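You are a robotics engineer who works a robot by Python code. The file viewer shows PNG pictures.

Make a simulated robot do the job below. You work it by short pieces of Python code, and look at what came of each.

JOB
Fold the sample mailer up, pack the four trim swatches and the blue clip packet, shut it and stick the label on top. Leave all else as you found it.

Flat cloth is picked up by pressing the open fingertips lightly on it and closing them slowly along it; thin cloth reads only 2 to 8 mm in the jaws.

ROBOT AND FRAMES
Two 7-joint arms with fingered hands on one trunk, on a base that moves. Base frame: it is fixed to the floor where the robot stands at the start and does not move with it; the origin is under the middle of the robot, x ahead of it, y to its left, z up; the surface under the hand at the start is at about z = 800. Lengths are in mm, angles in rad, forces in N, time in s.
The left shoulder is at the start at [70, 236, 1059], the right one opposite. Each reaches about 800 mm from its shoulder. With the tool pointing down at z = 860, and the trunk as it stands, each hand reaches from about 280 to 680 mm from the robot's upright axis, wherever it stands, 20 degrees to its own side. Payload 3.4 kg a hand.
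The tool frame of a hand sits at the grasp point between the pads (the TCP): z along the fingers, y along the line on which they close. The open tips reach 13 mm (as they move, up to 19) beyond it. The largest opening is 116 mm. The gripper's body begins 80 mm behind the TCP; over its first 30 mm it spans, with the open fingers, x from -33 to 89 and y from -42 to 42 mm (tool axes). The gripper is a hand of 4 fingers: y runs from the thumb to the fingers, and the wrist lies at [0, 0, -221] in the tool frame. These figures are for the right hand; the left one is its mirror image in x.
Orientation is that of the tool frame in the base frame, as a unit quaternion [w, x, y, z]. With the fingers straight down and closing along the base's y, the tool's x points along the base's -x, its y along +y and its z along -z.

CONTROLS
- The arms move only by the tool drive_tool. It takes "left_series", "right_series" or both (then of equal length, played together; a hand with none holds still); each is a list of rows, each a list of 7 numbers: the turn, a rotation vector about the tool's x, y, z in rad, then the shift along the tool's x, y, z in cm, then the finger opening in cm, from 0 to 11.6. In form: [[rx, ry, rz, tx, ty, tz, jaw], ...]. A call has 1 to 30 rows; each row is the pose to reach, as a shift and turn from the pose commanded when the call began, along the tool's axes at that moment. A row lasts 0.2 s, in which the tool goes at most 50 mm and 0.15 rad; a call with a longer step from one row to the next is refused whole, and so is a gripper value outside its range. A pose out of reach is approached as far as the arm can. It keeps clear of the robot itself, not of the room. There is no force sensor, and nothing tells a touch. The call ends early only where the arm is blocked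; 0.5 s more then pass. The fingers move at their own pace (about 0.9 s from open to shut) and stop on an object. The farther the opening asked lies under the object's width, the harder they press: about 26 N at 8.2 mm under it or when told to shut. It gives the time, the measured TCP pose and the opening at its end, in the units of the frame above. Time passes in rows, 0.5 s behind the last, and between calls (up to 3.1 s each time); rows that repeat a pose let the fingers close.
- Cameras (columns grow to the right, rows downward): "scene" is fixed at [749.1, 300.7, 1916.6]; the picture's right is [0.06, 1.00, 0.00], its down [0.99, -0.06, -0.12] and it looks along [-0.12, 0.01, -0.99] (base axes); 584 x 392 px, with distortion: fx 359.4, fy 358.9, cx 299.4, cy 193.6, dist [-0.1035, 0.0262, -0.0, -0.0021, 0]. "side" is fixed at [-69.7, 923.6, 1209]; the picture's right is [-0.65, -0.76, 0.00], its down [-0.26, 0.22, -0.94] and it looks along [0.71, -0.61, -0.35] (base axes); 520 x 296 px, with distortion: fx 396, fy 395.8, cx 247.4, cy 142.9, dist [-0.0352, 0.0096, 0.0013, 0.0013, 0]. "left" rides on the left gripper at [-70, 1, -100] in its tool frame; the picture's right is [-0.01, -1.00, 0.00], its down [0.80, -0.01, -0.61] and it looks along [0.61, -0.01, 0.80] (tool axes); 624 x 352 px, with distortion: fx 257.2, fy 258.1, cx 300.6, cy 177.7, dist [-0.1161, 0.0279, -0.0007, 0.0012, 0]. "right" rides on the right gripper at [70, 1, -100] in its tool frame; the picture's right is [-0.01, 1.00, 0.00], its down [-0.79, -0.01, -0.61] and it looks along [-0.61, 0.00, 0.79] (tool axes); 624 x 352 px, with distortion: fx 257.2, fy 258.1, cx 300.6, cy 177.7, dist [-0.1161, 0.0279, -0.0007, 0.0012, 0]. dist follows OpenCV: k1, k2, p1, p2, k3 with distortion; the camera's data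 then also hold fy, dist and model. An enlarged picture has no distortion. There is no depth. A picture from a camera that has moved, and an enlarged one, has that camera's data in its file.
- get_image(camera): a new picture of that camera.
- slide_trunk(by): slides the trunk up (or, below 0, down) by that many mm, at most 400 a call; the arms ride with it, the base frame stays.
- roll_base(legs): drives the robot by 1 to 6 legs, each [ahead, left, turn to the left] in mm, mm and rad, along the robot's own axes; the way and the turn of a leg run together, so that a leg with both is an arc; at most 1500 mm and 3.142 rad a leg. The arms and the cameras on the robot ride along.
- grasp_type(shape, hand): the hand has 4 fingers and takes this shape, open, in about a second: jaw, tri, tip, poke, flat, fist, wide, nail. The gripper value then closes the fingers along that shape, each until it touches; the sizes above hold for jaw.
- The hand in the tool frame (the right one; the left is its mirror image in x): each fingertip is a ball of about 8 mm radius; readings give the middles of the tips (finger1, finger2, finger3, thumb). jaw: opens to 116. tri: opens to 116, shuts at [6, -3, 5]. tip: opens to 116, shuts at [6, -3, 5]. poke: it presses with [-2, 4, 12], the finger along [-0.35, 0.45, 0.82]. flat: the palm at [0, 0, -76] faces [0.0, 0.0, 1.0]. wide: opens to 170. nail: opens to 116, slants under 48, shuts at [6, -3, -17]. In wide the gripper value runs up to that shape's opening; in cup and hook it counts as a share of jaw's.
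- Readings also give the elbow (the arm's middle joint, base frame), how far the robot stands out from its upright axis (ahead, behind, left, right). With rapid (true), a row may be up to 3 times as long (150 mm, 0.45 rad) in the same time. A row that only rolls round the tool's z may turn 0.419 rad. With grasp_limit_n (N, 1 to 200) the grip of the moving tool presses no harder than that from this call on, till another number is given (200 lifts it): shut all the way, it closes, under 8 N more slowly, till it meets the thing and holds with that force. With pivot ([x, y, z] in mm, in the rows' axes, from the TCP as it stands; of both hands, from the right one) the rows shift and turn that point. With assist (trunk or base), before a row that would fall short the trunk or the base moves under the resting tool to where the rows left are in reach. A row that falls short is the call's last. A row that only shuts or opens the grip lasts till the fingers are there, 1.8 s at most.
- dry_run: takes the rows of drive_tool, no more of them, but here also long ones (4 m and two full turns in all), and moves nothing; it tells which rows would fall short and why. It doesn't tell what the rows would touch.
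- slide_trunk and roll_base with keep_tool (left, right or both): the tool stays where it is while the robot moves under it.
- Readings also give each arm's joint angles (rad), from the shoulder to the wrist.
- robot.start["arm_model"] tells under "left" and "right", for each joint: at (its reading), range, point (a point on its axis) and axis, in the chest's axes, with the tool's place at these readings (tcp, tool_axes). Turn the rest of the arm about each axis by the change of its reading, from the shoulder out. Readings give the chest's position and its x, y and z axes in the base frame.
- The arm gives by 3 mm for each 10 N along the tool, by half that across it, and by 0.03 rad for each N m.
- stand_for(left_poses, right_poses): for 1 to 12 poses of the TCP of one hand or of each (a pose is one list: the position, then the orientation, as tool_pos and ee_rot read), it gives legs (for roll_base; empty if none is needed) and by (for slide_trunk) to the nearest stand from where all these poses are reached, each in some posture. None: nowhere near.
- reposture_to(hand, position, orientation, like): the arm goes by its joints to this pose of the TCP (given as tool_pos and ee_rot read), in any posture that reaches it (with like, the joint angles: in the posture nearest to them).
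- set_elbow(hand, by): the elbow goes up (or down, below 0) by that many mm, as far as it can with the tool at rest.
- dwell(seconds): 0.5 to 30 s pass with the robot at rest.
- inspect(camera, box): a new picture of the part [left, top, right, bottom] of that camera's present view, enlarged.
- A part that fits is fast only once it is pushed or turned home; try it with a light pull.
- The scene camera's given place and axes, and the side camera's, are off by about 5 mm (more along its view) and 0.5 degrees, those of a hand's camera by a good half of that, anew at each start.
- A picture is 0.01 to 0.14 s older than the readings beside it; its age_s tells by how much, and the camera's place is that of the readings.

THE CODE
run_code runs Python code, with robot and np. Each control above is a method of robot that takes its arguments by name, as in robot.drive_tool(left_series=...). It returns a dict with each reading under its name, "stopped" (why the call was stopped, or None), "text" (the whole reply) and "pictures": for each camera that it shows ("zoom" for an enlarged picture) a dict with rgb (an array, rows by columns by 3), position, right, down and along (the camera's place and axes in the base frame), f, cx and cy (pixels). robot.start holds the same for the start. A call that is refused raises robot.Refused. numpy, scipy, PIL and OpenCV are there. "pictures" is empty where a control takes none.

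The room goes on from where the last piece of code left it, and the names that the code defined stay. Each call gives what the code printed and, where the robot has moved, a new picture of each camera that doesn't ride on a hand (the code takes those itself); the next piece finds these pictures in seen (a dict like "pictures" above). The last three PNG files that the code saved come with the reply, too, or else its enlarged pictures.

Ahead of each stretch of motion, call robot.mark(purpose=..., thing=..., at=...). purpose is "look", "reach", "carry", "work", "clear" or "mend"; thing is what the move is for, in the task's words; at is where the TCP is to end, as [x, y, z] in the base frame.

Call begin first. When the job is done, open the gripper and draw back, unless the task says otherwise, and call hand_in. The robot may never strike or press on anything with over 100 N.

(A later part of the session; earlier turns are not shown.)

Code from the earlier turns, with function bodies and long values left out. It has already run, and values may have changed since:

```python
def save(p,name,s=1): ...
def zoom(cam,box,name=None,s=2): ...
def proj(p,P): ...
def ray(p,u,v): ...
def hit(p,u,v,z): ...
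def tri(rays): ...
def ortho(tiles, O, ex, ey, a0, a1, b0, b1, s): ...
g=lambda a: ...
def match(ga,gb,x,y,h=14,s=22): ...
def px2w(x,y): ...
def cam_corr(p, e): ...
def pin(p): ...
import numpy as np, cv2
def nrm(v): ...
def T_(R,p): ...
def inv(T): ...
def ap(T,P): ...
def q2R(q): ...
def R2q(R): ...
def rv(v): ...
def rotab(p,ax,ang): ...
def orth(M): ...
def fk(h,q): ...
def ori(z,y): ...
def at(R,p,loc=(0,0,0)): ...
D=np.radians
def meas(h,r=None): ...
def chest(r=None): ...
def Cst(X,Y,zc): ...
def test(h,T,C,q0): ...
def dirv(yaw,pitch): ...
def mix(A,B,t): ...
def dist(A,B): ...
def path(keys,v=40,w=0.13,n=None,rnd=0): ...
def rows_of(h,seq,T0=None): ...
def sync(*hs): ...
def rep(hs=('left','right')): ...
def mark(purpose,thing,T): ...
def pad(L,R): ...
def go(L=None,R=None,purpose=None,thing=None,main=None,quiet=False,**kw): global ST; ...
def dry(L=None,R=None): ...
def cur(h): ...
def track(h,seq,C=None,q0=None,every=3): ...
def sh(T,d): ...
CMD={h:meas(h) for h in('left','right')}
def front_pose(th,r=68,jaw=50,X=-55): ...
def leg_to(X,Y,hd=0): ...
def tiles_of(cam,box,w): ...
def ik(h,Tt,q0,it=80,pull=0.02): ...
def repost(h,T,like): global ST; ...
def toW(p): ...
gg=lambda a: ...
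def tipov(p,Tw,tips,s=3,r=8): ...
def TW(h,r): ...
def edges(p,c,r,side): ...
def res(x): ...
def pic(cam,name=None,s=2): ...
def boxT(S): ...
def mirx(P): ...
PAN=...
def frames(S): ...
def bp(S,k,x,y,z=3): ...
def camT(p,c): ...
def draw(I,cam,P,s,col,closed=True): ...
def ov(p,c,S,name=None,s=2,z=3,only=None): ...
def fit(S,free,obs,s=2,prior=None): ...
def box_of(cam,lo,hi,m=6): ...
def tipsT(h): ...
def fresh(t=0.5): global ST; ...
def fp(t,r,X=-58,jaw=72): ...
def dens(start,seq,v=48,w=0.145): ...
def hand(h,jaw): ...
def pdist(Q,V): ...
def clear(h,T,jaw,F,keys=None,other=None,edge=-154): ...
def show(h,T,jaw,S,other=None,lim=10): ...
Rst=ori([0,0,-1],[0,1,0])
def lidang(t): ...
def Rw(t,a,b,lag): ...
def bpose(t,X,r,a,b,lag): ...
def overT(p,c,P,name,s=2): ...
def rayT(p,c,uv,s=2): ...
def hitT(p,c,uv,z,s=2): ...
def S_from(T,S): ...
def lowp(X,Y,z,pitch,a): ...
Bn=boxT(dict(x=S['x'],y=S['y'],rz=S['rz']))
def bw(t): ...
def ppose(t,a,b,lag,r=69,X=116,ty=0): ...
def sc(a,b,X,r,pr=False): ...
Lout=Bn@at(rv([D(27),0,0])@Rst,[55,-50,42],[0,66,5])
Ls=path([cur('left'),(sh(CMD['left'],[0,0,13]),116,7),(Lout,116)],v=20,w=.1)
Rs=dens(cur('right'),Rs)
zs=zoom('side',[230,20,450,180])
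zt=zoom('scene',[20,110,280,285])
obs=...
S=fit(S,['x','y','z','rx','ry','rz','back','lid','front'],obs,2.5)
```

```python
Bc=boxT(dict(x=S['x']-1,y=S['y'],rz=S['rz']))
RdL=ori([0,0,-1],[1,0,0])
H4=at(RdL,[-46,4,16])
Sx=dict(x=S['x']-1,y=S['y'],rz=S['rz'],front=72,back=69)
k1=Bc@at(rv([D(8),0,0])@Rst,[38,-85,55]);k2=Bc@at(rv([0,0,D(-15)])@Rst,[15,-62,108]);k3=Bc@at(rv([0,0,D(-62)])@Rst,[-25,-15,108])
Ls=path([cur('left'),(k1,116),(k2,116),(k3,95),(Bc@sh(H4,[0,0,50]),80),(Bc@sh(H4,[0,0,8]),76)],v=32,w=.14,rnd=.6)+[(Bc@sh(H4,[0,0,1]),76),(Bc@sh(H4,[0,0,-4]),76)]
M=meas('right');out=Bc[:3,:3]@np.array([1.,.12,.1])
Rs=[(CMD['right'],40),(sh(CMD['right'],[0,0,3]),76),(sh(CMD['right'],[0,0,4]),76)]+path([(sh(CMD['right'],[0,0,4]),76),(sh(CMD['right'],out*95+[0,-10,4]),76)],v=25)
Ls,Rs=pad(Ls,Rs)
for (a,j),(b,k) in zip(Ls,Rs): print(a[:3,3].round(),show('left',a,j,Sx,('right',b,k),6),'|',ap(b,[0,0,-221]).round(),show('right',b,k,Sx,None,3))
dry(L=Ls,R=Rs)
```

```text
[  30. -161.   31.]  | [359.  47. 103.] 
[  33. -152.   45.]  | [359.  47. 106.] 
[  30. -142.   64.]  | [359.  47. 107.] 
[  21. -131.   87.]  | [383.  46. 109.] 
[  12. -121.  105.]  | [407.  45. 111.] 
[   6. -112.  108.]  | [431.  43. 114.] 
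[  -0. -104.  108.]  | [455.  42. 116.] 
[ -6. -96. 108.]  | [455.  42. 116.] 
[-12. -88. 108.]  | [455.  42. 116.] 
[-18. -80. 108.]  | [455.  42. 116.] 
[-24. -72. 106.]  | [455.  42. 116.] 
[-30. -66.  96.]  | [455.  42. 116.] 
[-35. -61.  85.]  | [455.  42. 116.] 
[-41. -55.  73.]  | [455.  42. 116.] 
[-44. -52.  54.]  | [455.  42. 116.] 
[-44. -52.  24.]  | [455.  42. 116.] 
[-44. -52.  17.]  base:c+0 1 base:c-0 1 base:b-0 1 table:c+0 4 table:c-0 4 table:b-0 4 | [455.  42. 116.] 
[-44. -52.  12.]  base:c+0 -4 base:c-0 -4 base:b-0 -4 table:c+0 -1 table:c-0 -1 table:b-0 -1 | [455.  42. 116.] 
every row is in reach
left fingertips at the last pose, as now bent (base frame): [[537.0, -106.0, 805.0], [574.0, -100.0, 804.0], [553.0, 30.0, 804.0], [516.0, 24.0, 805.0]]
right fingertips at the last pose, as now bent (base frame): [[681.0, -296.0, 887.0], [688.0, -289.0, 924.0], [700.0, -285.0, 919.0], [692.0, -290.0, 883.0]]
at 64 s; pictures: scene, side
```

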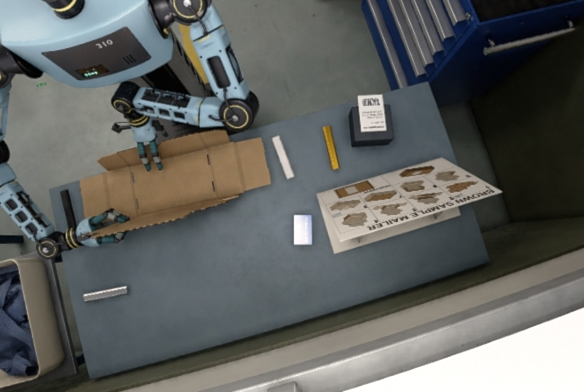

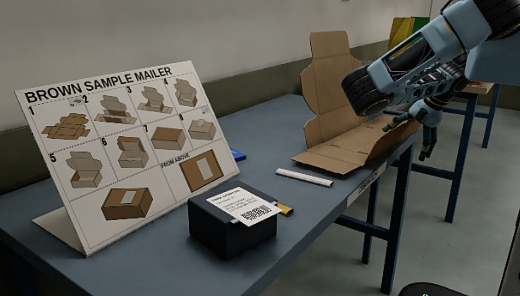

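```python
def wp(X,r,a,b,t=72,B=None): return (Bc if B is None else B)@at(Rw(t,a,b,0),np.array([X,81.5,1.5])+rv([D(t),0,0])@[0,r,0])
T1=sh(CMD['right'],[0,0,5])
Rs=[(sh(CMD['right'],[0,0,1]),40),(sh(CMD['right'],[0,0,4]),76),(T1,76)]+path([(T1,76),(wp(175,96,15,2),76),(wp(218,100,32,-2),76)],v=22,w=.11,rnd=.6)
Ls,Rs=pad(Ls,Rs)
for (a,j),(b,k) in list(zip(Ls,Rs))[:10]: print(ap(b,[0,0,-221]).round(),show('right',b,k,Sx,None,6))
go(L=Ls,R=Rs,purpose='reach',thing='sample mailer floor')
S=dict(Sx)
zs=zoom('side',[230,20,450,180]);zt=zoom('scene',[60,110,310,278])
ov(zs,'side',S,'a.png',2.5);ov(zt,'scene',S,'b.png',2.5);pl=pic('left');ov(pl,'left',S,'c.png')
```

```text
[359.  47. 104.] 
[359.  47. 107.] 
[359.  47. 108.] 
[378.  50. 125.] 
[395.  52. 143.] 
[405.  54. 166.] 
[411.  56. 189.] 
[415.  57. 210.] 
[415.  57. 210.] 
[415.  57. 210.] 
t 68.7 rows 18
left at [-42.4 -49.6  15.9] off [1.7 2.  3.9] 0.019 gap 76.1 q [ 1.13  0.46 -1.61  1.84  1.14 -1.47 -0.23] tips [[-19, 46, 5], [19, 45, 4], [18, -45, 5], [-19, -46, 5]]
right at [228.3  40.3  98.5] off [2.  0.3 1.9] 0.007 gap 75.8 q [ 0.8   1.08 -1.06  1.39 -0.81  1.3   0.21] tips [[20, 45, 4], [-19, 46, 5], [-18, -45, 5], [20, -46, 5]]
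at 69 s; pictures: scene, side, a.png, b.png, c.png
```

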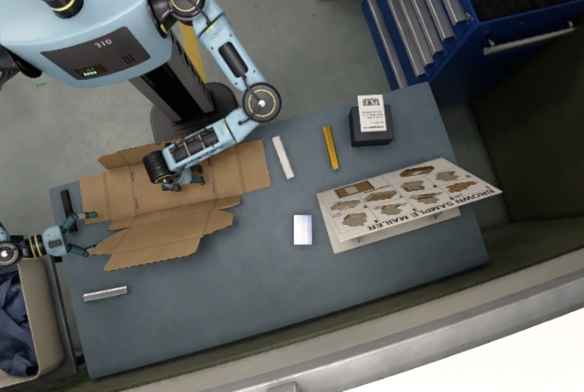

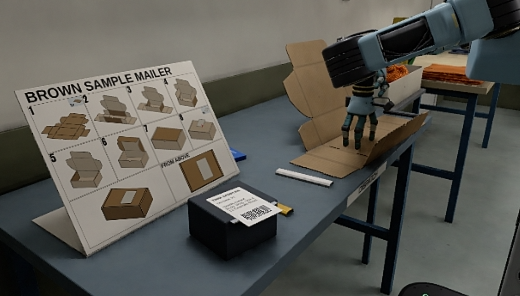

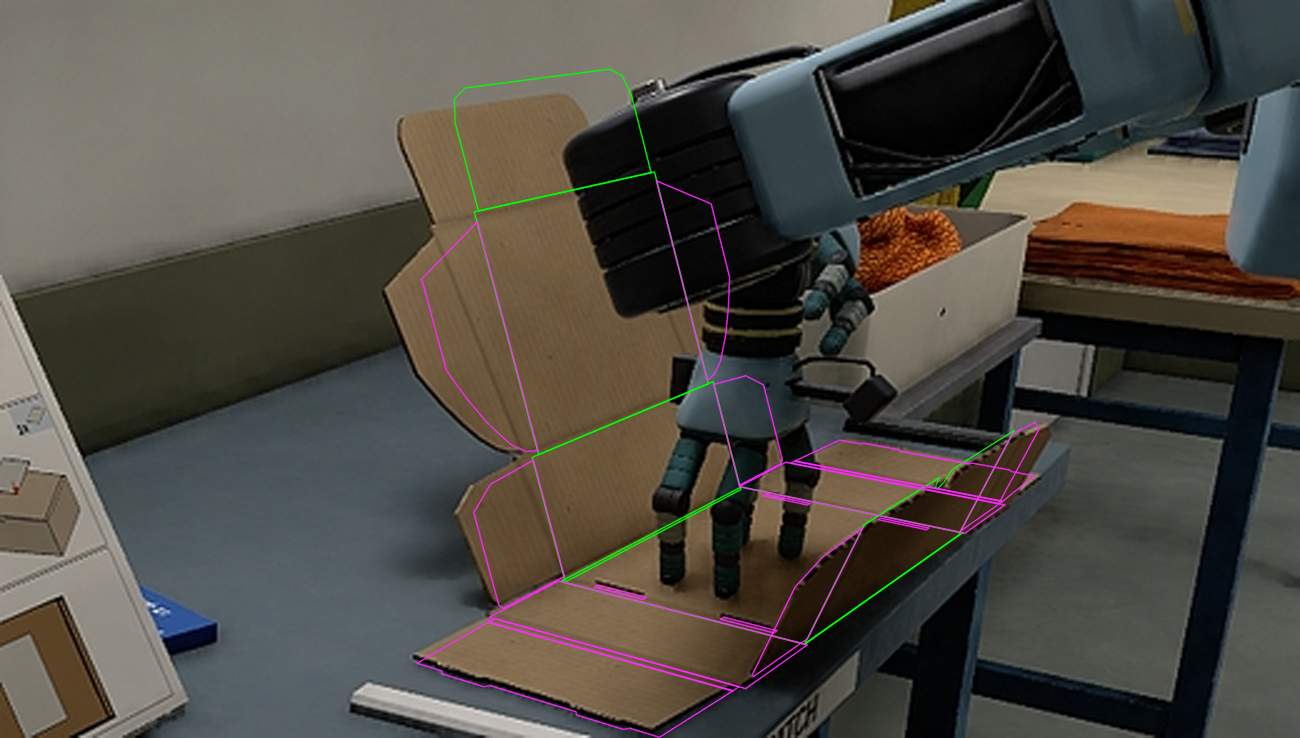

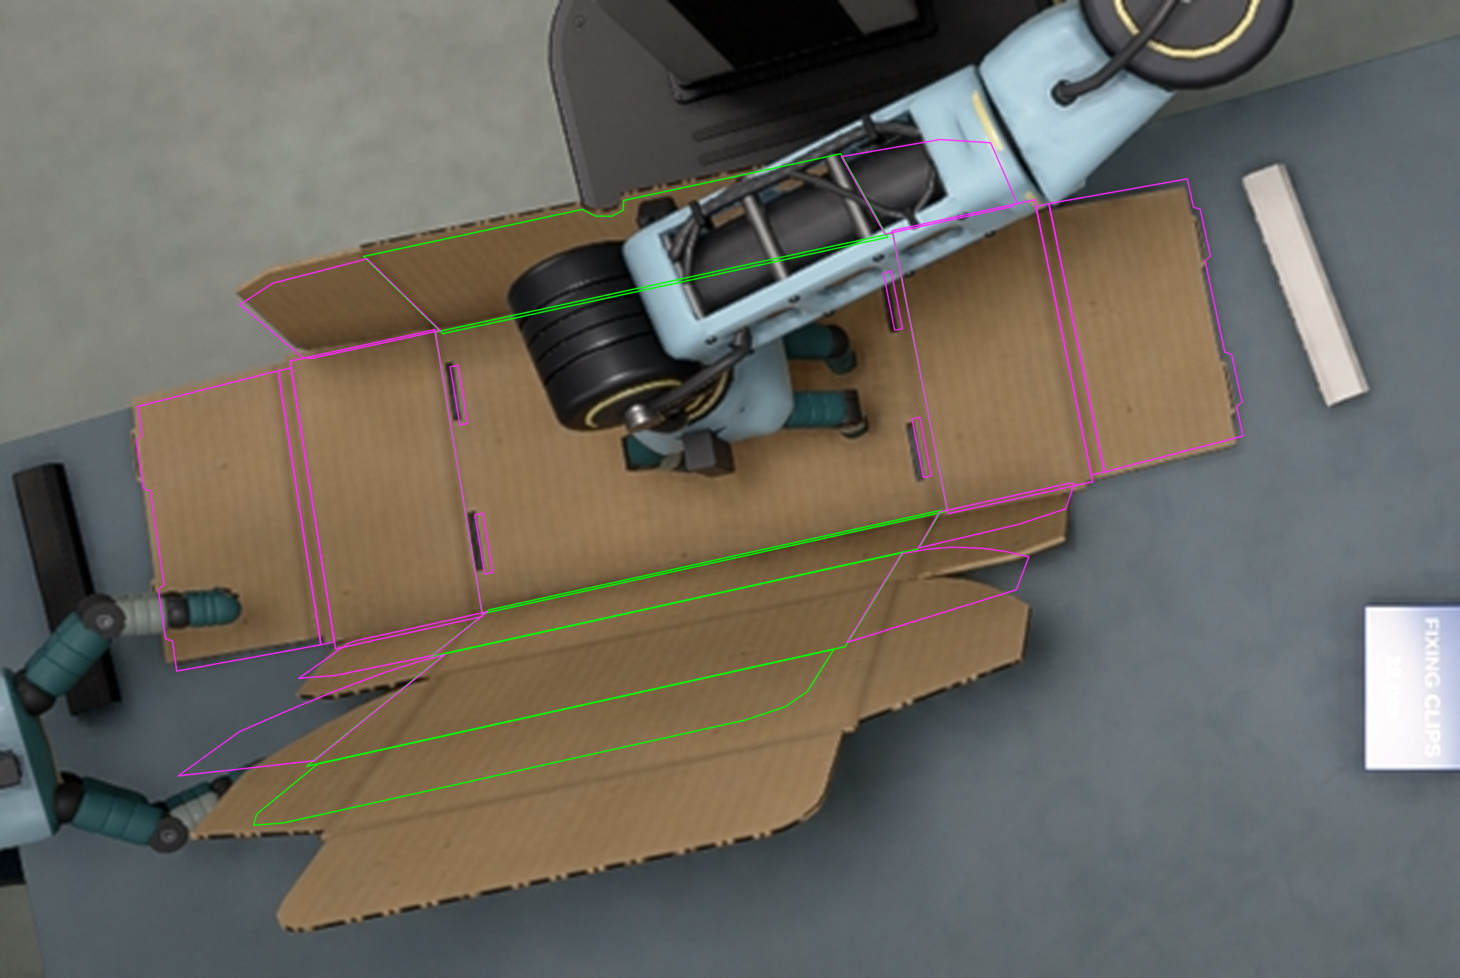

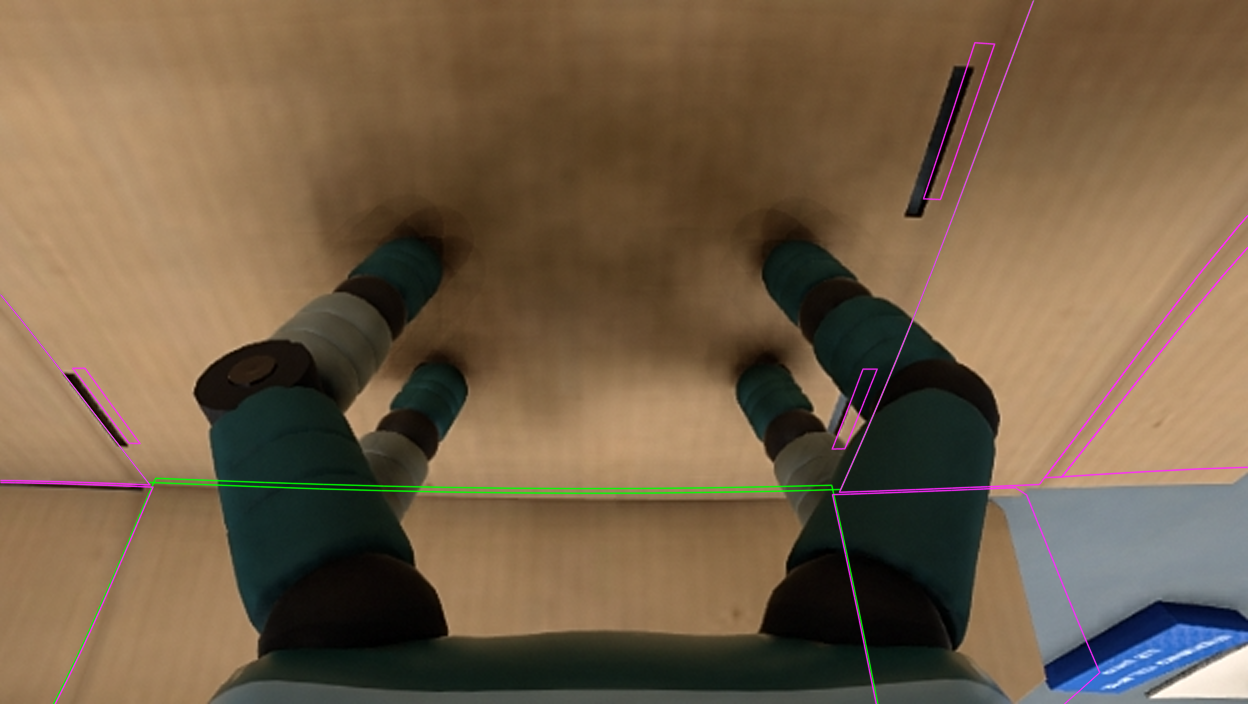

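```python
obs=[(zt,'scene','base',(124,-60,3),(449,364)),(zt,'scene','base',(124,60,3),(480,570)),(zt,'scene','base',(-124,60,3),(921,480)),(zt,'scene','iL',(-301.5,-76,3),(1183,186)),(zt,'scene','iL',(-301.5,76,3),(1236,443)),(zt,'scene','iR',(301.5,-76,3),(132,399)),(zt,'scene','efR',(204.5,-147,3),(237,294)),(zt,'scene','front',(128,-165,3),(362,250)),(zt,'scene','ebL',(-204.5,147,3),(1066,538)),(zt,'scene','back',(-128,164.5,3),(932,575)),(zt,'scene','lid',(-120,323.5,3),(853,729)),(zt,'scene','lid',(120,323.5,3),(322,838)),
(zs,'side','ebL',(-204.5,147,3),(457,513)),(zs,'side','dL',(-193.5,291,3),(385,291)),(zs,'side','tuck',(-115,380,3),(399,133))]
S=fit(S,['x','y','rz','back','lid','tuck','front'],obs,2.5)
zs=zoom('side',[230,20,450,180]);ov(zs,'side',S,'a.png',2.5)
```

```text
{'x': 4.1, 'y': -58.1, 'rz': -4.4, 'back': 58.9, 'lid': 2.5, 'tuck': 0.8, 'front': 69.5} res [  2.  -0.   3.   2.   0.   1.   3.   0.   2.   2.   2.   1.   0.   2.  -1.  -2.  -2.  -2. -13.   5.   4.  -3.   2.  -1.   1.   0.  -2.   2.   7.  13.]
at 69 s; pictures: a.png
```

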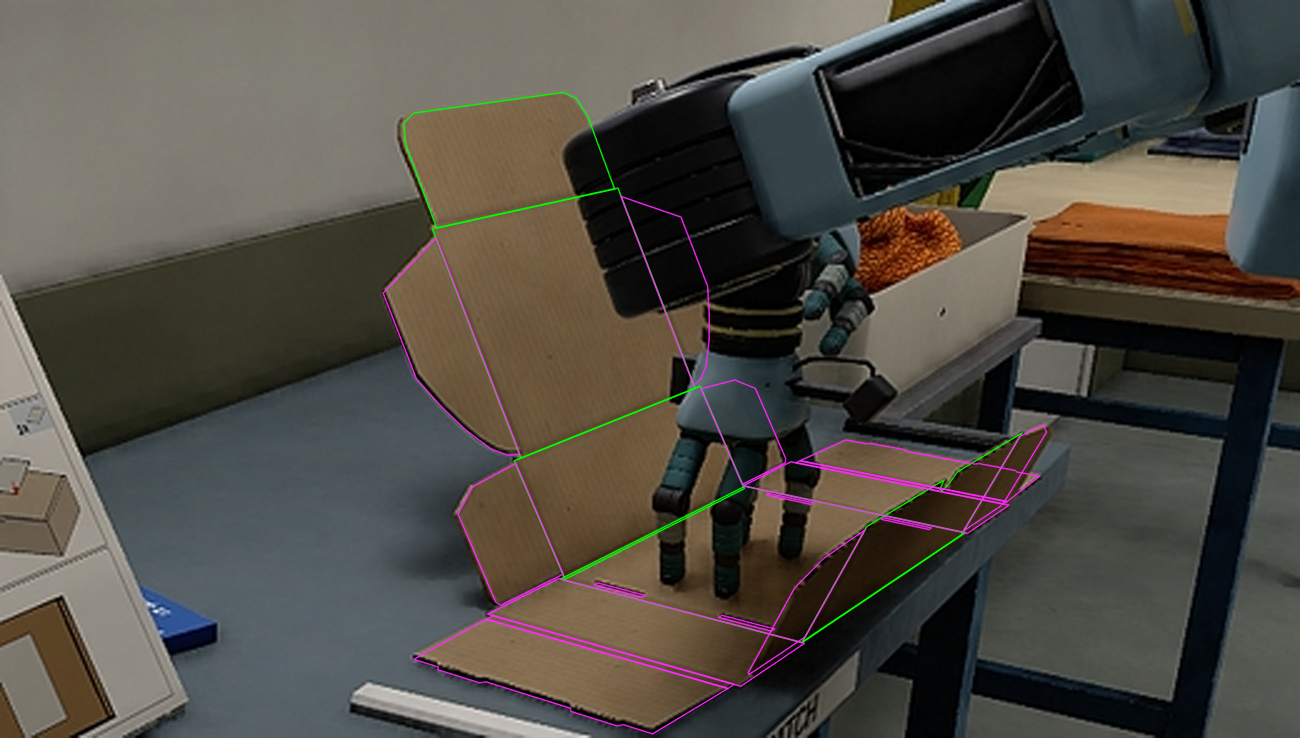

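```python
def Bof(S): return boxT(dict(x=S['x'],y=S['y'],rz=S['rz']))
Turn=rotab(meas('left')[:3,3],[0,0,1],D(-4.8))
Sn=S_from(Turn@Bof(S),S);print({k:round(Sn[k],1) for k in('x','y','rz')})
def Rside(h,pitch,yaw=0):
    # tool pointing inward from its own side, camera toward the robot; yaw>0 points it toward the back
    m=1 if h=='right' else -1
    z=np.array([-m*np.cos(D(pitch))*np.cos(D(yaw)),np.cos(D(pitch))*np.sin(D(yaw)),-np.sin(D(pitch))])
    y=np.array([-m*np.sin(D(pitch))*np.cos(D(yaw)),np.sin(D(pitch))*np.sin(D(yaw)),np.cos(D(pitch))])
    return ori(z,y)
def push(h,Fp,x,y,R,gap=0,jaw=0):
    # put the tips on the outer face of a panel (frame Fp), cluster centre over flat point x,y
    n=-Fp[:3,2];tp=np.array([[a,b*(jaw/2+8),5] for a in(19,-19) for b in((1,-1) if jaw==0 else (1,))],float);c=tp.mean(0)
    d=-((tp-c)@R.T@n).min()+7.5+gap
    return at(R,ap(Fp,[x,y,0])+n*d,c)
def earpath(h,S,which,top=134):
    m=1 if h=='right' else -1;sd='R' if m>0 else 'L';sy=1 if which=='b' else -1;wall='back' if sy>0 else 'front';out=[]
    for ph,gap,dw,s0,pit in((0,14,0,56,36),(4,0,3,55,37),(20,0,10,54,40),(38,0,10,53,43),(56,0,7,52,46),(74,0,3,50,49),(92,0,0,48,52),(108,0,-4,48,54),(122,0,-7,48,55),(top,0,-9,48,55)):
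        Sx=dict(S);Sx[wall]=min(S[wall]+dw,90);Sx['e'+which+sd]=ph
        out.append((push(h,frames(Sx)['e'+which+sd],m*(127.5+s0),sy*(81.5+44),Bof(S)[:3,:3]@Rside(h,pit),gap),Sx))
    return out
Hn=Turn@CMD['left']
for w in'bf':
    for T,Sx in earpath('right',Sn,w): print(w,Sx['e'+w+'R'],ap(inv(Bof(Sn)),T[:3,3]).round(),show('right',T,0,Sx,('left',Hn,76),5))
```

```text
{'x': np.float64(3.2), 'y': np.float64(-62.0), 'rz': np.float64(-9.2)}
b 0 [188. 141.  20.]  ebR:c+4 -7 ebR:c+3 -4 ebR:c+5 1 table:c-5 1 table:b-5 1 table:b-4 2
b 4 [188. 124.  31.]  ebR:c+2 -10 ebR:c+3 -6 ebR:c+1 -5
b 20 [192. 106.  42.]  ebR:c+3 -8 ebR:c+2 -6 ebR:c+1 -3
b 38 [190.  87.  50.]  ebR:c+3 -4 ebR:c+2 -4 ebR:c+1 -2
b 56 [181.  73.  57.]  ebR:c+2 -3 ebR:c+3 -2 ebR:c+1 -2
b 74 [164.  65.  64.]  ebR:c+2 -2 ebR:c+1 -1 ebR:c+0 -0
b 92 [145.  63.  68.]  ebR:b+0 -1 ebR:b+1 0 ebR:b+2 1
b 108 [134.  65.  71.]  ebR:b+0 -1 ebR:b+1 1 ebR:b+2 3
b 122 [123.  68.  72.]  ebR:b+0 -1 ebR:b+1 3
b 134 [113.  72.  71.]  ebR:b+0 -1 ebR:b+1 4 ebR:b-0 5
f 0 [ 188. -137.   31.]  efR:b+3 1 efR:b+4 2
f 4 [ 188. -119.   39.]  efR:b+3 -9 efR:b+2 -7 efR:b+1 -4
f 20 [192. -98.  46.]  efR:b+2 -3 efR:b+3 -2 efR:b+1 -2
f 38 [190. -79.  50.]  efR:b+2 -1 efR:b+1 -1 efR:b+0 -0
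f 56 [181. -63.  55.]  efR:b+2 -1 efR:b+1 -1 efR:b+0 -0
f 74 [164. -54.  60.]  efR:b+2 -1 efR:b+1 -1 efR:b+0 -0
f 92 [145. -51.  64.]  efR:c+0 -0 efR:c+1 -0 efR:c+2 0
f 108 [135. -53.  67.]  efR:c+0 -0 efR:c+1 1 efR:c+2 2
f 122 [124. -55.  69.]  efR:c+0 -1 efR:c+1 2 efR:c+2 4
f 134 [114. -59.  69.]  efR:c+0 -1 efR:c+1 3
at 69 s; pictures: none, as the robot has not moved
```

```python
import inspect as _I, time
import types
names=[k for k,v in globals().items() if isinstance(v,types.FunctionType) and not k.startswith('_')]
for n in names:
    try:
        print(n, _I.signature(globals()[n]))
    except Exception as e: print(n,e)
print(S)
print(PAN if len(str(PAN))<3000 else list(PAN.keys()))
p1=zoom('scene',[60,110,310,278],'a.png',2) if False else None
```

```text
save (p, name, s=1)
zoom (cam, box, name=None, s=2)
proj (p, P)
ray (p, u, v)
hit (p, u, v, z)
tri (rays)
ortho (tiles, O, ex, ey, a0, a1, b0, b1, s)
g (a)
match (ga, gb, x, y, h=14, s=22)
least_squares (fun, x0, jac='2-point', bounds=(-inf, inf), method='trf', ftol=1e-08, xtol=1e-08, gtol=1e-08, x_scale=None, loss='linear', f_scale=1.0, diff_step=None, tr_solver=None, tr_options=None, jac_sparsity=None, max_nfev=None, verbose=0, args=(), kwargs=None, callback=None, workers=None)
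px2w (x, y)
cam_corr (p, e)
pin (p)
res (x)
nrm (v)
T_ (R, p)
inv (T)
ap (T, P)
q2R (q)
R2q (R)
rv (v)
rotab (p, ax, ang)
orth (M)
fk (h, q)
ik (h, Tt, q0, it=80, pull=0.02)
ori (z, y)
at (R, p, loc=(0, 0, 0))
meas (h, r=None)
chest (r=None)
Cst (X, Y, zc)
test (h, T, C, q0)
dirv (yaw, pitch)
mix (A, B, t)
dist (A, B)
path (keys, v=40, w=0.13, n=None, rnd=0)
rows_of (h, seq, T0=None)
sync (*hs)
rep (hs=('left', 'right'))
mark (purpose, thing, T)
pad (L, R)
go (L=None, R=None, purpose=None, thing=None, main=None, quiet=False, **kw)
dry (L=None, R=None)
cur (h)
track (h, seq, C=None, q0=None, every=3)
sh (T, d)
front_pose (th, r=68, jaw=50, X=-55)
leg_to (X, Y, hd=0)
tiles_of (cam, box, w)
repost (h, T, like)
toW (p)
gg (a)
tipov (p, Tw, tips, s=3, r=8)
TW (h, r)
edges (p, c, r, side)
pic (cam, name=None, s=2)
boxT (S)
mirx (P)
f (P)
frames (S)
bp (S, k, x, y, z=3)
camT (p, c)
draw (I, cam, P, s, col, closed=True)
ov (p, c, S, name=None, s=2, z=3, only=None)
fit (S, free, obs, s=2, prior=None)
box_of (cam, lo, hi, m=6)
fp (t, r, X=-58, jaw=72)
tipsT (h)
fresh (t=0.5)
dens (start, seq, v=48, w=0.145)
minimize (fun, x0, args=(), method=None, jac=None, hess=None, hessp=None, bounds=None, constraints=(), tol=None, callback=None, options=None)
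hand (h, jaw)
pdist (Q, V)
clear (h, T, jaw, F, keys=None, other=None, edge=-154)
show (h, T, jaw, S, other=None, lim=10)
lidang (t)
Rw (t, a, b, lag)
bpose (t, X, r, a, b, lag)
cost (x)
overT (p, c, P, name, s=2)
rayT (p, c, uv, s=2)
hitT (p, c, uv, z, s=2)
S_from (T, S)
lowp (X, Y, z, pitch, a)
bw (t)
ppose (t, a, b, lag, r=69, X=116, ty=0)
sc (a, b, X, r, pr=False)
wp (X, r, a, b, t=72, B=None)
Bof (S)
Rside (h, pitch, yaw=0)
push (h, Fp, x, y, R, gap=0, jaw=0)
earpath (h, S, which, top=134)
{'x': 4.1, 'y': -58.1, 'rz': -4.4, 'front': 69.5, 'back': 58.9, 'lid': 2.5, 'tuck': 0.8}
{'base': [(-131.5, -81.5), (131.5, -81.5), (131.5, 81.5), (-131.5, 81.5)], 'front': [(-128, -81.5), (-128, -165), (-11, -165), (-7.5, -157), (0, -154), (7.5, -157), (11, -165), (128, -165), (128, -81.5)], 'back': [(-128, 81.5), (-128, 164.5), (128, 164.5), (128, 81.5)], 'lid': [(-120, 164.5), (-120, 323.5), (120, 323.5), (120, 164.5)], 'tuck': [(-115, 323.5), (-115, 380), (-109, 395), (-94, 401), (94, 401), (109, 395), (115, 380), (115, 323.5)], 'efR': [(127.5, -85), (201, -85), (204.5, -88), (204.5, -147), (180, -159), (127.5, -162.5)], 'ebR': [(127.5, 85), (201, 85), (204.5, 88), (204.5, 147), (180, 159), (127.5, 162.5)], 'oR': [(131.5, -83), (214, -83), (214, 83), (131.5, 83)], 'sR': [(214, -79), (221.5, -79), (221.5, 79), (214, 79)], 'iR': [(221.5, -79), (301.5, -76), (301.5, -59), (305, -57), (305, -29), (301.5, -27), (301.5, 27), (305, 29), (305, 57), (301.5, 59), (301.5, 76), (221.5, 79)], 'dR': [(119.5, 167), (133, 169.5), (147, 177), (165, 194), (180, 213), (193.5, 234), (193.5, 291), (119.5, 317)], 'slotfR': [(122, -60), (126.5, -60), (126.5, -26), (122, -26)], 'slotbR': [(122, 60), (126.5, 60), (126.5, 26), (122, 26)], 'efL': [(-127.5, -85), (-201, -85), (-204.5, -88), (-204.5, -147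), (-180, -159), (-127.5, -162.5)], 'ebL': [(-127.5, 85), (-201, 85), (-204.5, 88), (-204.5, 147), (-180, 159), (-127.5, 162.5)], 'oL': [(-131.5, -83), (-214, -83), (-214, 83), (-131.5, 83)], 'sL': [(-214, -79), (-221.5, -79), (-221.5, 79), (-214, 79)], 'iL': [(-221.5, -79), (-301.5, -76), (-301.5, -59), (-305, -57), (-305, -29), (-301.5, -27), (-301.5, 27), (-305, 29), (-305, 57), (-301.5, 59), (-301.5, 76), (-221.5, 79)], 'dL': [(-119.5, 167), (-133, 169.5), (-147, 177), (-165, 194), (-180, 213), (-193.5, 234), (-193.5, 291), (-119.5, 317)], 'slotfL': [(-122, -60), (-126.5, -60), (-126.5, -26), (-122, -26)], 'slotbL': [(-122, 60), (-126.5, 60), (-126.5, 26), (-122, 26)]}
at 69 s; pictures: none, as the robot has not moved
```

```python
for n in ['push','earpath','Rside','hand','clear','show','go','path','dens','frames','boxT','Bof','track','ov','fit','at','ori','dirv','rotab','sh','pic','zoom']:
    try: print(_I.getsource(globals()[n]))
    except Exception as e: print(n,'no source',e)
pa=zoom('scene',[40,90,340,292],'a.png',2)
pb=zoom('side',[200,20,480,180],'b.png',2)
```

```text
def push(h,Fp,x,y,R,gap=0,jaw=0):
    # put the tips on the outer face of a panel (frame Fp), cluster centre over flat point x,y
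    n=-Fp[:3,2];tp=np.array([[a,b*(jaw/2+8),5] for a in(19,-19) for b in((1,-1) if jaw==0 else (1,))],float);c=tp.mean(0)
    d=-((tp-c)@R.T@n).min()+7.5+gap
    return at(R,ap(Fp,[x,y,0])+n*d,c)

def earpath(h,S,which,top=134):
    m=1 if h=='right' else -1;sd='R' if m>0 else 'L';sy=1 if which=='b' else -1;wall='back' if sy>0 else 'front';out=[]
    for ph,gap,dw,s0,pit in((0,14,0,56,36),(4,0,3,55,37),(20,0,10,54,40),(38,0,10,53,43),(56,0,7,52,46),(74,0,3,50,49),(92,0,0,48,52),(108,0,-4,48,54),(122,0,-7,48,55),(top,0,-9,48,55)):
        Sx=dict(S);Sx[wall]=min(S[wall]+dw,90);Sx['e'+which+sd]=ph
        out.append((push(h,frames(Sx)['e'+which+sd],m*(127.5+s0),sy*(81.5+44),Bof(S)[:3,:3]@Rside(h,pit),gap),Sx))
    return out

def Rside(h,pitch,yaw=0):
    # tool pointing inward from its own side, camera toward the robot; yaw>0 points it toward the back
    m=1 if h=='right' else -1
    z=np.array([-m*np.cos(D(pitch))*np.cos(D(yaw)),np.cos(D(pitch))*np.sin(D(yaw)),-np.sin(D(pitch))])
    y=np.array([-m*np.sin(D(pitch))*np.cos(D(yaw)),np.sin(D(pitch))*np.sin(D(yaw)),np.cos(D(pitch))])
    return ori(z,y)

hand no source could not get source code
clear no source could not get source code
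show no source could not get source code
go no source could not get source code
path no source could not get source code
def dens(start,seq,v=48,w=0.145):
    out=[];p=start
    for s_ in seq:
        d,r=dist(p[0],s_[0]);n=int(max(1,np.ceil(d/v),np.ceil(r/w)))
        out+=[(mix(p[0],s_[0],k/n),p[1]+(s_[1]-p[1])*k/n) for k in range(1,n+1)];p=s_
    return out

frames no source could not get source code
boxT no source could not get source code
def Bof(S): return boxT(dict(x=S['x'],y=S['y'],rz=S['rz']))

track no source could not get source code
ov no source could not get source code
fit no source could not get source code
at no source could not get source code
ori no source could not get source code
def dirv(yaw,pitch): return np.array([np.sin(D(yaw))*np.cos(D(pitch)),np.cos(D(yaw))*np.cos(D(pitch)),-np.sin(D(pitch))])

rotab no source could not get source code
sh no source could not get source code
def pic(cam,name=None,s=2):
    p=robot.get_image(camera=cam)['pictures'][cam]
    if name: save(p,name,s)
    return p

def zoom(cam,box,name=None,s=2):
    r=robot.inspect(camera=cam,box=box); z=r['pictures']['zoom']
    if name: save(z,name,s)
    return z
at 69 s; pictures: a.png, b.png
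```

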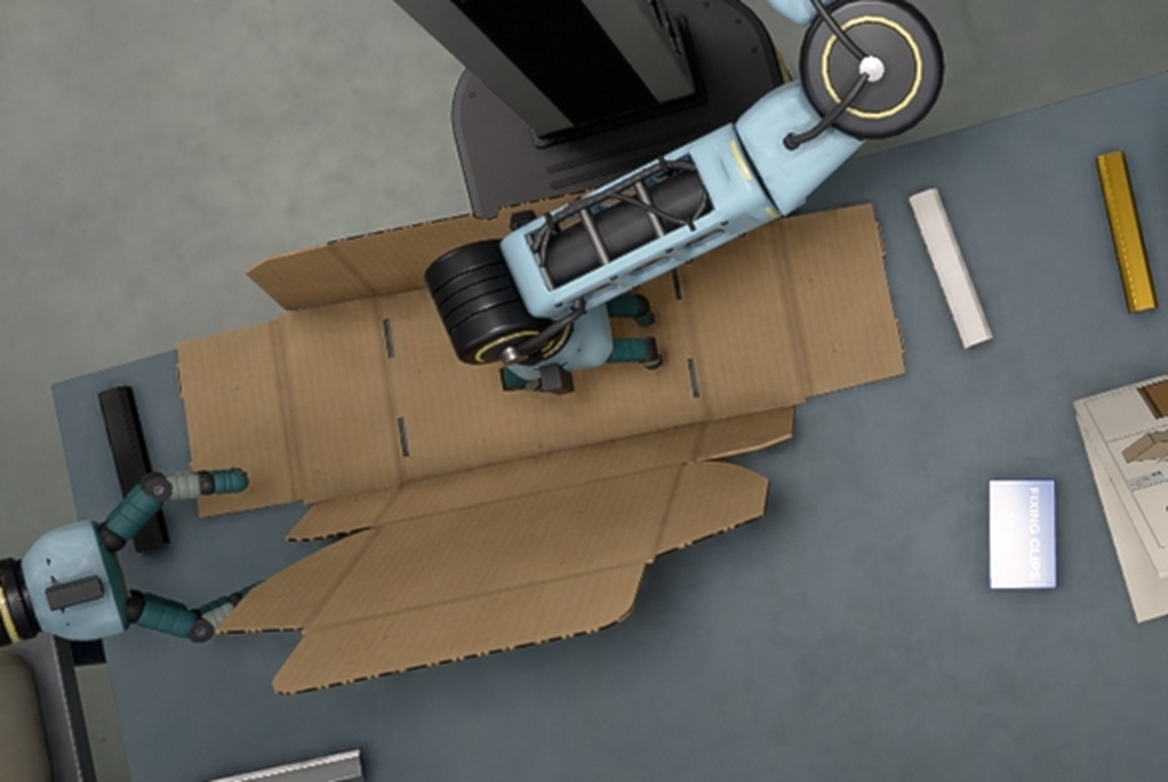

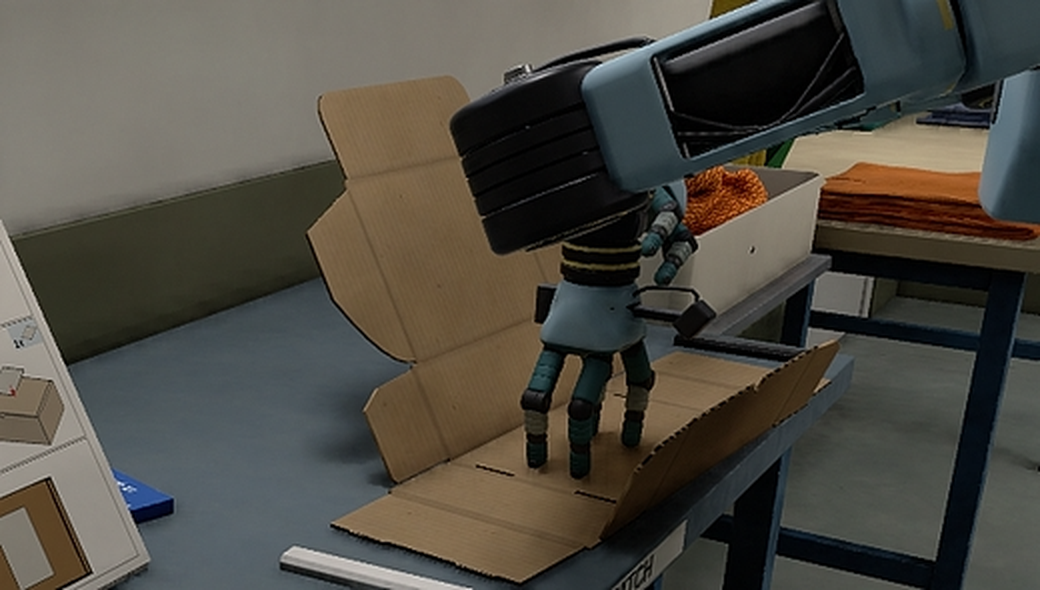

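```python
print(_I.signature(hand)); hh=hand('right',0); print(type(hh),[ (type(a),np.shape(a)) for a in hh] if isinstance(hh,tuple) else len(hh))
r=clear('right',cur('right')[0],76,frames(S)); print(r)
def pushc(h,Fp,x,y,R,gap=0,jaw=0,side=0,soft=4):
    # the tips nearest to the panel's outer face touch it at flat point x,y
    n=-Fp[:3,2];tp=np.array([[a,b*(jaw/2+8),5] for a in(19,-19) for b in((1,-1) if side==0 else (side,))],float)
    d=tp@R.T@n;w=np.exp(-(d-d.min())/soft);c=(w[:,None]*tp).sum(0)/w.sum()
    return at(R,ap(Fp,[x,y,0])+n*(7.5+gap+(c@R.T@n-d.min())),c)
def earpath(h,S,which,top=134):
    m=1 if h=='right' else -1;sd='R' if m>0 else 'L';sy=1 if which=='b' else -1;wall='back' if sy>0 else 'front';out=[]
    for ph,gap,dw,s0,pit,yw in((0,12,0,60,34,24),(4,0,3,58,35,24),(20,0,10,56,38,20),(38,0,10,54,42,15),(56,0,7,52,46,9),(74,0,3,50,49,4),(92,0,0,48,52,0),(108,0,-4,48,54,0),(122,0,-7,48,55,0),(top,0,-9,48,55,0)):
        Sx=dict(S);Sx[wall]=min(S[wall]+dw,90);Sx['e'+which+sd]=ph
        out.append((pushc(h,frames(Sx)['e'+which+sd],m*(127.5+s0),sy*(81.5+44),Bof(S)[:3,:3]@Rside(h,pit,-sy*yw),gap),Sx))
    return out
print(Sn)
for w in 'bf':
    for T,Sx in earpath('right',Sn,w):
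        print(w,Sx['e'+w+'R'],T[:3,3].round(0),end=' ');show('right',T,0,Sx,other=('left',Hn,76),lim=8)
```

```text
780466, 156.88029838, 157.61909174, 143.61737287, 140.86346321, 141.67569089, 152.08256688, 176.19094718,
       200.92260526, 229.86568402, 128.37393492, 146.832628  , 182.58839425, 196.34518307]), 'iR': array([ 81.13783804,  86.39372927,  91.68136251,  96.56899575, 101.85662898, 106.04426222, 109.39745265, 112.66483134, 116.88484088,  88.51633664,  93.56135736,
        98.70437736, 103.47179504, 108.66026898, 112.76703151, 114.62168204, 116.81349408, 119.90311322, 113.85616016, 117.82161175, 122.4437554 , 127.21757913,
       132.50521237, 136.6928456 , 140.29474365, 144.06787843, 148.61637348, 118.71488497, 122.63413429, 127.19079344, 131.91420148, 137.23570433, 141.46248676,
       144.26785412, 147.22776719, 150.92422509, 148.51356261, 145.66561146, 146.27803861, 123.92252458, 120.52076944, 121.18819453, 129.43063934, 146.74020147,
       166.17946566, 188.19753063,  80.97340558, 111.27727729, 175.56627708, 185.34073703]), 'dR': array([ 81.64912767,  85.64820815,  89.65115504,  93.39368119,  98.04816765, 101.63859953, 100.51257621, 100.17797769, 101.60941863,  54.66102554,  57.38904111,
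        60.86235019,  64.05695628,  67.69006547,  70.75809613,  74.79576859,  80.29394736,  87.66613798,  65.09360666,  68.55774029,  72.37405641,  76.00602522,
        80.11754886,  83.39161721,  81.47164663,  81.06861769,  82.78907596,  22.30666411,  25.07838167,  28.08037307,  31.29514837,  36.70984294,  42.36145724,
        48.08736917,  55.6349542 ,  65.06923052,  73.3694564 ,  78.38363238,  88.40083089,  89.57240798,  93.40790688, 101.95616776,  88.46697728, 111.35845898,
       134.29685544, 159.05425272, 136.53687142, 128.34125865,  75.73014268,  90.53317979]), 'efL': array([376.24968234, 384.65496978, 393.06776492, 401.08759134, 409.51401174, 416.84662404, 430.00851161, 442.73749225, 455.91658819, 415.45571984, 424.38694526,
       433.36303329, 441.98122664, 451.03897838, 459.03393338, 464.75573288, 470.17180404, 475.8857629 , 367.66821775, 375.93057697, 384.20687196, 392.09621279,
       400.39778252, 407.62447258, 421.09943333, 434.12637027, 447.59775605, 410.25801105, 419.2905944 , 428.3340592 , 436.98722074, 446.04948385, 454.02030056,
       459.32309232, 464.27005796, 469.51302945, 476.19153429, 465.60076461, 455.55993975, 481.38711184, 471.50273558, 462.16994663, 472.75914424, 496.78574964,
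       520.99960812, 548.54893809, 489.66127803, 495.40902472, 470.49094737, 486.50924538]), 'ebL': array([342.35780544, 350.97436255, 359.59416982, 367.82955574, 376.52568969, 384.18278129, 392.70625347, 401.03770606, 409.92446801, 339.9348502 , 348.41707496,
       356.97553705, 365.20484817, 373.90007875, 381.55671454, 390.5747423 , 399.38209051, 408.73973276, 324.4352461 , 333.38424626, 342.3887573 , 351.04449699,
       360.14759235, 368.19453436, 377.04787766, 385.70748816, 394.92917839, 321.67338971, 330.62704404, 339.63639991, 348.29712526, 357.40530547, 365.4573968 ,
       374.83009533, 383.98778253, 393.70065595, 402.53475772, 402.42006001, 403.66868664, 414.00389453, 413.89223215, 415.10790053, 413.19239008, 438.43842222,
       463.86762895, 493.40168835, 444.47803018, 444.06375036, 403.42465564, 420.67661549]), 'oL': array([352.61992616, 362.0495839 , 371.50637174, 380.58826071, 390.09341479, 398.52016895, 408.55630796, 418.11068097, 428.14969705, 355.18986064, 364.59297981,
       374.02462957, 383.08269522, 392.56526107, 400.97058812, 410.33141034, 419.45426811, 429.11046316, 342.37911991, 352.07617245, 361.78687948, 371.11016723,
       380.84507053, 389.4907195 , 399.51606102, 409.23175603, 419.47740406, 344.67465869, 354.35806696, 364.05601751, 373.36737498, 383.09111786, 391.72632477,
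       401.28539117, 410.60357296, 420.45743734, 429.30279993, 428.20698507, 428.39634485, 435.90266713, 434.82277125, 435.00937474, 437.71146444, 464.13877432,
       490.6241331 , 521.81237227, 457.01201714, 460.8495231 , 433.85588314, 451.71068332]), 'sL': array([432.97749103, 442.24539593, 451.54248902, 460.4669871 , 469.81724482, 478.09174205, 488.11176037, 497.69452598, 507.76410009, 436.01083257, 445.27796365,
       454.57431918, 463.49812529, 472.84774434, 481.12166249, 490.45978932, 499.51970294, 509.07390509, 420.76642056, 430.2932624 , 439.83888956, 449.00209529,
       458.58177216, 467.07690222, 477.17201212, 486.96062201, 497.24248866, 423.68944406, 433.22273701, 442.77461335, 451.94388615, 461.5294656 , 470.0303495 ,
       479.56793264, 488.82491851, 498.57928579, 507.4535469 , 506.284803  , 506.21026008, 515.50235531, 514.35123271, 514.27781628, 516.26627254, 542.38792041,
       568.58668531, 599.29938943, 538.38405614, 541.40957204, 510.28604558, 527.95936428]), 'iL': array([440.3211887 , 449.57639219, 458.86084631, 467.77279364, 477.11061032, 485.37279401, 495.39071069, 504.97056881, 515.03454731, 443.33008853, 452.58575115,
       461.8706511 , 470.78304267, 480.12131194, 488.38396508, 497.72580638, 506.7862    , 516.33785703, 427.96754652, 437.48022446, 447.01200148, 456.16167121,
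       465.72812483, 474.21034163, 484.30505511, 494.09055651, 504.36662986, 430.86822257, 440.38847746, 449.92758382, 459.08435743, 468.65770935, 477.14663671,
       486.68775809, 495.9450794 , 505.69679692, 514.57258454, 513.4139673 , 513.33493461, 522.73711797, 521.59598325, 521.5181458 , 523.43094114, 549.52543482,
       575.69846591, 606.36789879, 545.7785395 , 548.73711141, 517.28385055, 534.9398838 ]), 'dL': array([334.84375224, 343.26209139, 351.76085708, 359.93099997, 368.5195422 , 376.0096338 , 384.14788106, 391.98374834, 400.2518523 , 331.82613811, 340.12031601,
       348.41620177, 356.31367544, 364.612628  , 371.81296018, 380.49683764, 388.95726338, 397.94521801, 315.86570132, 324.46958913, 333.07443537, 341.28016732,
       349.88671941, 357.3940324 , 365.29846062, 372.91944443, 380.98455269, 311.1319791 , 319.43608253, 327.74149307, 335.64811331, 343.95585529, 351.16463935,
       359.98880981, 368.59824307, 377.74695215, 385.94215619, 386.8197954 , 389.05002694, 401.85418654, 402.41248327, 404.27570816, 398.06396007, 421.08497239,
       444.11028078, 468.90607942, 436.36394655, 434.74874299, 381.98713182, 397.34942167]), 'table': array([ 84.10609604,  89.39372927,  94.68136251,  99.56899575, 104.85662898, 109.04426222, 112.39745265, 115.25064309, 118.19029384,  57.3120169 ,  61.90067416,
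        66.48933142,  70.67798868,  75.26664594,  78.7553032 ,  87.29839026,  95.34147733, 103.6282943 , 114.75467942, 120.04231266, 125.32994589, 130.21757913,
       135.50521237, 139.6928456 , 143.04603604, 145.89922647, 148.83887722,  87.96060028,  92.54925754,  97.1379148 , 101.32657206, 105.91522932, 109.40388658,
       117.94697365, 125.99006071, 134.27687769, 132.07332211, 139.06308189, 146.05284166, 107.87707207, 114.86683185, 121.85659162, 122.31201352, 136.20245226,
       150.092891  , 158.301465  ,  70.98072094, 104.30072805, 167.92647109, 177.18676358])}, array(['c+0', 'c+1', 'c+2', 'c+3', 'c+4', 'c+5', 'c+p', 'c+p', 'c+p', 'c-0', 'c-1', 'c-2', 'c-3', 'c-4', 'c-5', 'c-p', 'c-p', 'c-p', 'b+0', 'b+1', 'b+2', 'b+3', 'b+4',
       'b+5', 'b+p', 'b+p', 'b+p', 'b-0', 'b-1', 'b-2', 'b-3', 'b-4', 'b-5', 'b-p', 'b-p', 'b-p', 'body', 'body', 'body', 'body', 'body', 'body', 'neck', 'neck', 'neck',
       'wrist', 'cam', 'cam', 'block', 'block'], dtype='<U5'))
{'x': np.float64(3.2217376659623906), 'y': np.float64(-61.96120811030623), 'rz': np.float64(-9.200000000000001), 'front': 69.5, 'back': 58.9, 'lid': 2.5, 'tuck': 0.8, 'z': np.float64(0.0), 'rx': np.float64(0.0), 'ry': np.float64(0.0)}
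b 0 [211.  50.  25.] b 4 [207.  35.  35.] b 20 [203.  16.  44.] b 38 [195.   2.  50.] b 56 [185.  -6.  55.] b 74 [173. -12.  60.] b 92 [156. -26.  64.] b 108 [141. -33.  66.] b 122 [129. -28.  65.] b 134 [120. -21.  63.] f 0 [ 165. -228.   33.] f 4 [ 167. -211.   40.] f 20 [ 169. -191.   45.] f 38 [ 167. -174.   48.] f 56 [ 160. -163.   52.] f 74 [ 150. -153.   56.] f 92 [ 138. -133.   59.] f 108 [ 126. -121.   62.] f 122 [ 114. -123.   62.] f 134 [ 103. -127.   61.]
at 69 s; pictures: none, as the robot has not moved
```

```python
Hn=sh(CMD['left'],[0,-22,-1]); print(sh(np.eye(4),[1,2,3])[:3,3], CMD['left'][:3,3].round(1), Hn[:3,3].round(1))
Sn=dict(S);Sn['y']=S['y']-22
Eb=earpath('right',Sn,'b');Ef=earpath('right',Sn,'f')
R0=cur('right')
mid=sh(mix(R0[0],Eb[0][0],0.45),[22,0,4])
Rs=path([R0,(mid,10),(sh(Eb[0][0],[0,4,0]),0)],v=22,w=0.1,rnd=1)
Ls=path([cur('left'),(Hn,76)],n=5)
for i,(T,j) in enumerate(Rs):
    Sx=dict(S);Sx['y']=S['y']-22*min(1,(i+1)/5)
    print('\n',i,T[:3,3].round(0),round(j),end=' ');show('right',T,j,Sx,lim=10)
print()
dry(L=Ls,R=Rs)
```

```text
[1. 2. 3.] [-44.1 -51.5  12. ] [-44.1 -73.5  11. ]

 0 [228.  41.  91.] 64 
 1 [230.  42.  86.] 52 
 2 [232.  42.  81.] 39 
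 3 [234.  43.  76.] 27 
 4 [235.  44.  70.] 15 
 5 [233.  45.  64.] 9 
 6 [229.  46.  58.] 8 
 7 [223.  47.  51.] 6 
 8 [218.  49.  45.] 5 
 9 [212.  50.  38.] 3 
 10 [207.  51.  32.] 2 
 11 [202.  53.  25.] 0 
every row is in reach
left fingertips at the last pose, as now bent (base frame): [[512.0, -91.0, 805.0], [549.0, -84.0, 804.0], [535.0, 6.0, 804.0], [498.0, 0.0, 805.0]]
right fingertips at the last pose, as now bent (base frame): [[668.0, -241.0, 862.0], [699.0, -219.0, 862.0], [727.0, -262.0, 787.0], [695.0, -283.0, 786.0]]
at 69 s; pictures: scene, side
```

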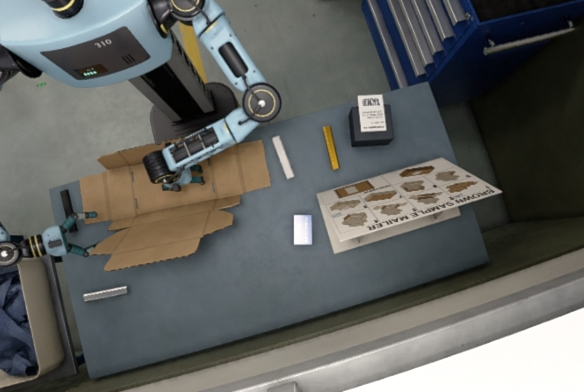

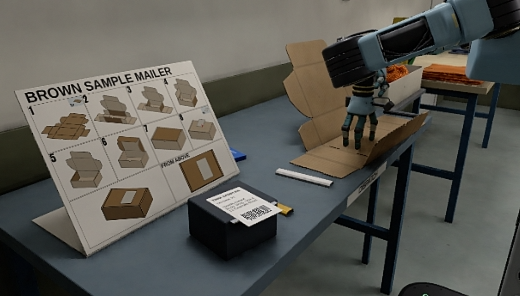

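```python
go(L=Ls,R=Rs,purpose='reach',thing='right back ear of the sample mailer',main='right')
pa=zoom('scene',[60,110,310,278]);ov(pa,'scene',Sn,'a.png',2)
pb=zoom('side',[230,20,450,180]);ov(pb,'side',Sn,'b.png',2)
pc=pic('right');ov(pc,'right',Sn,'c.png',2)
```

```text
t 71.7 rows 12
left at [-42.6 -70.   16. ] off [1.4 3.5 5. ] 0.019 gap 75.6 q [ 1.12  0.49 -1.62  1.93  1.12 -1.47 -0.17] tips [[-19, 46, 4], [20, 45, 5], [19, -48, 5], [-18, -45, 5]]
right at [204.   54.1  27.1] off [2.4 1.6 2. ] 0.006 gap 1.5 q [ 0.96  0.73 -1.29  0.92 -0.89  1.49  1.16] tips [[19, 9, 4], [-19, 6, 4], [-19, -5, 4], [18, -10, 5]]
at 72 s; pictures: scene, side, a.png, b.png, c.png
```

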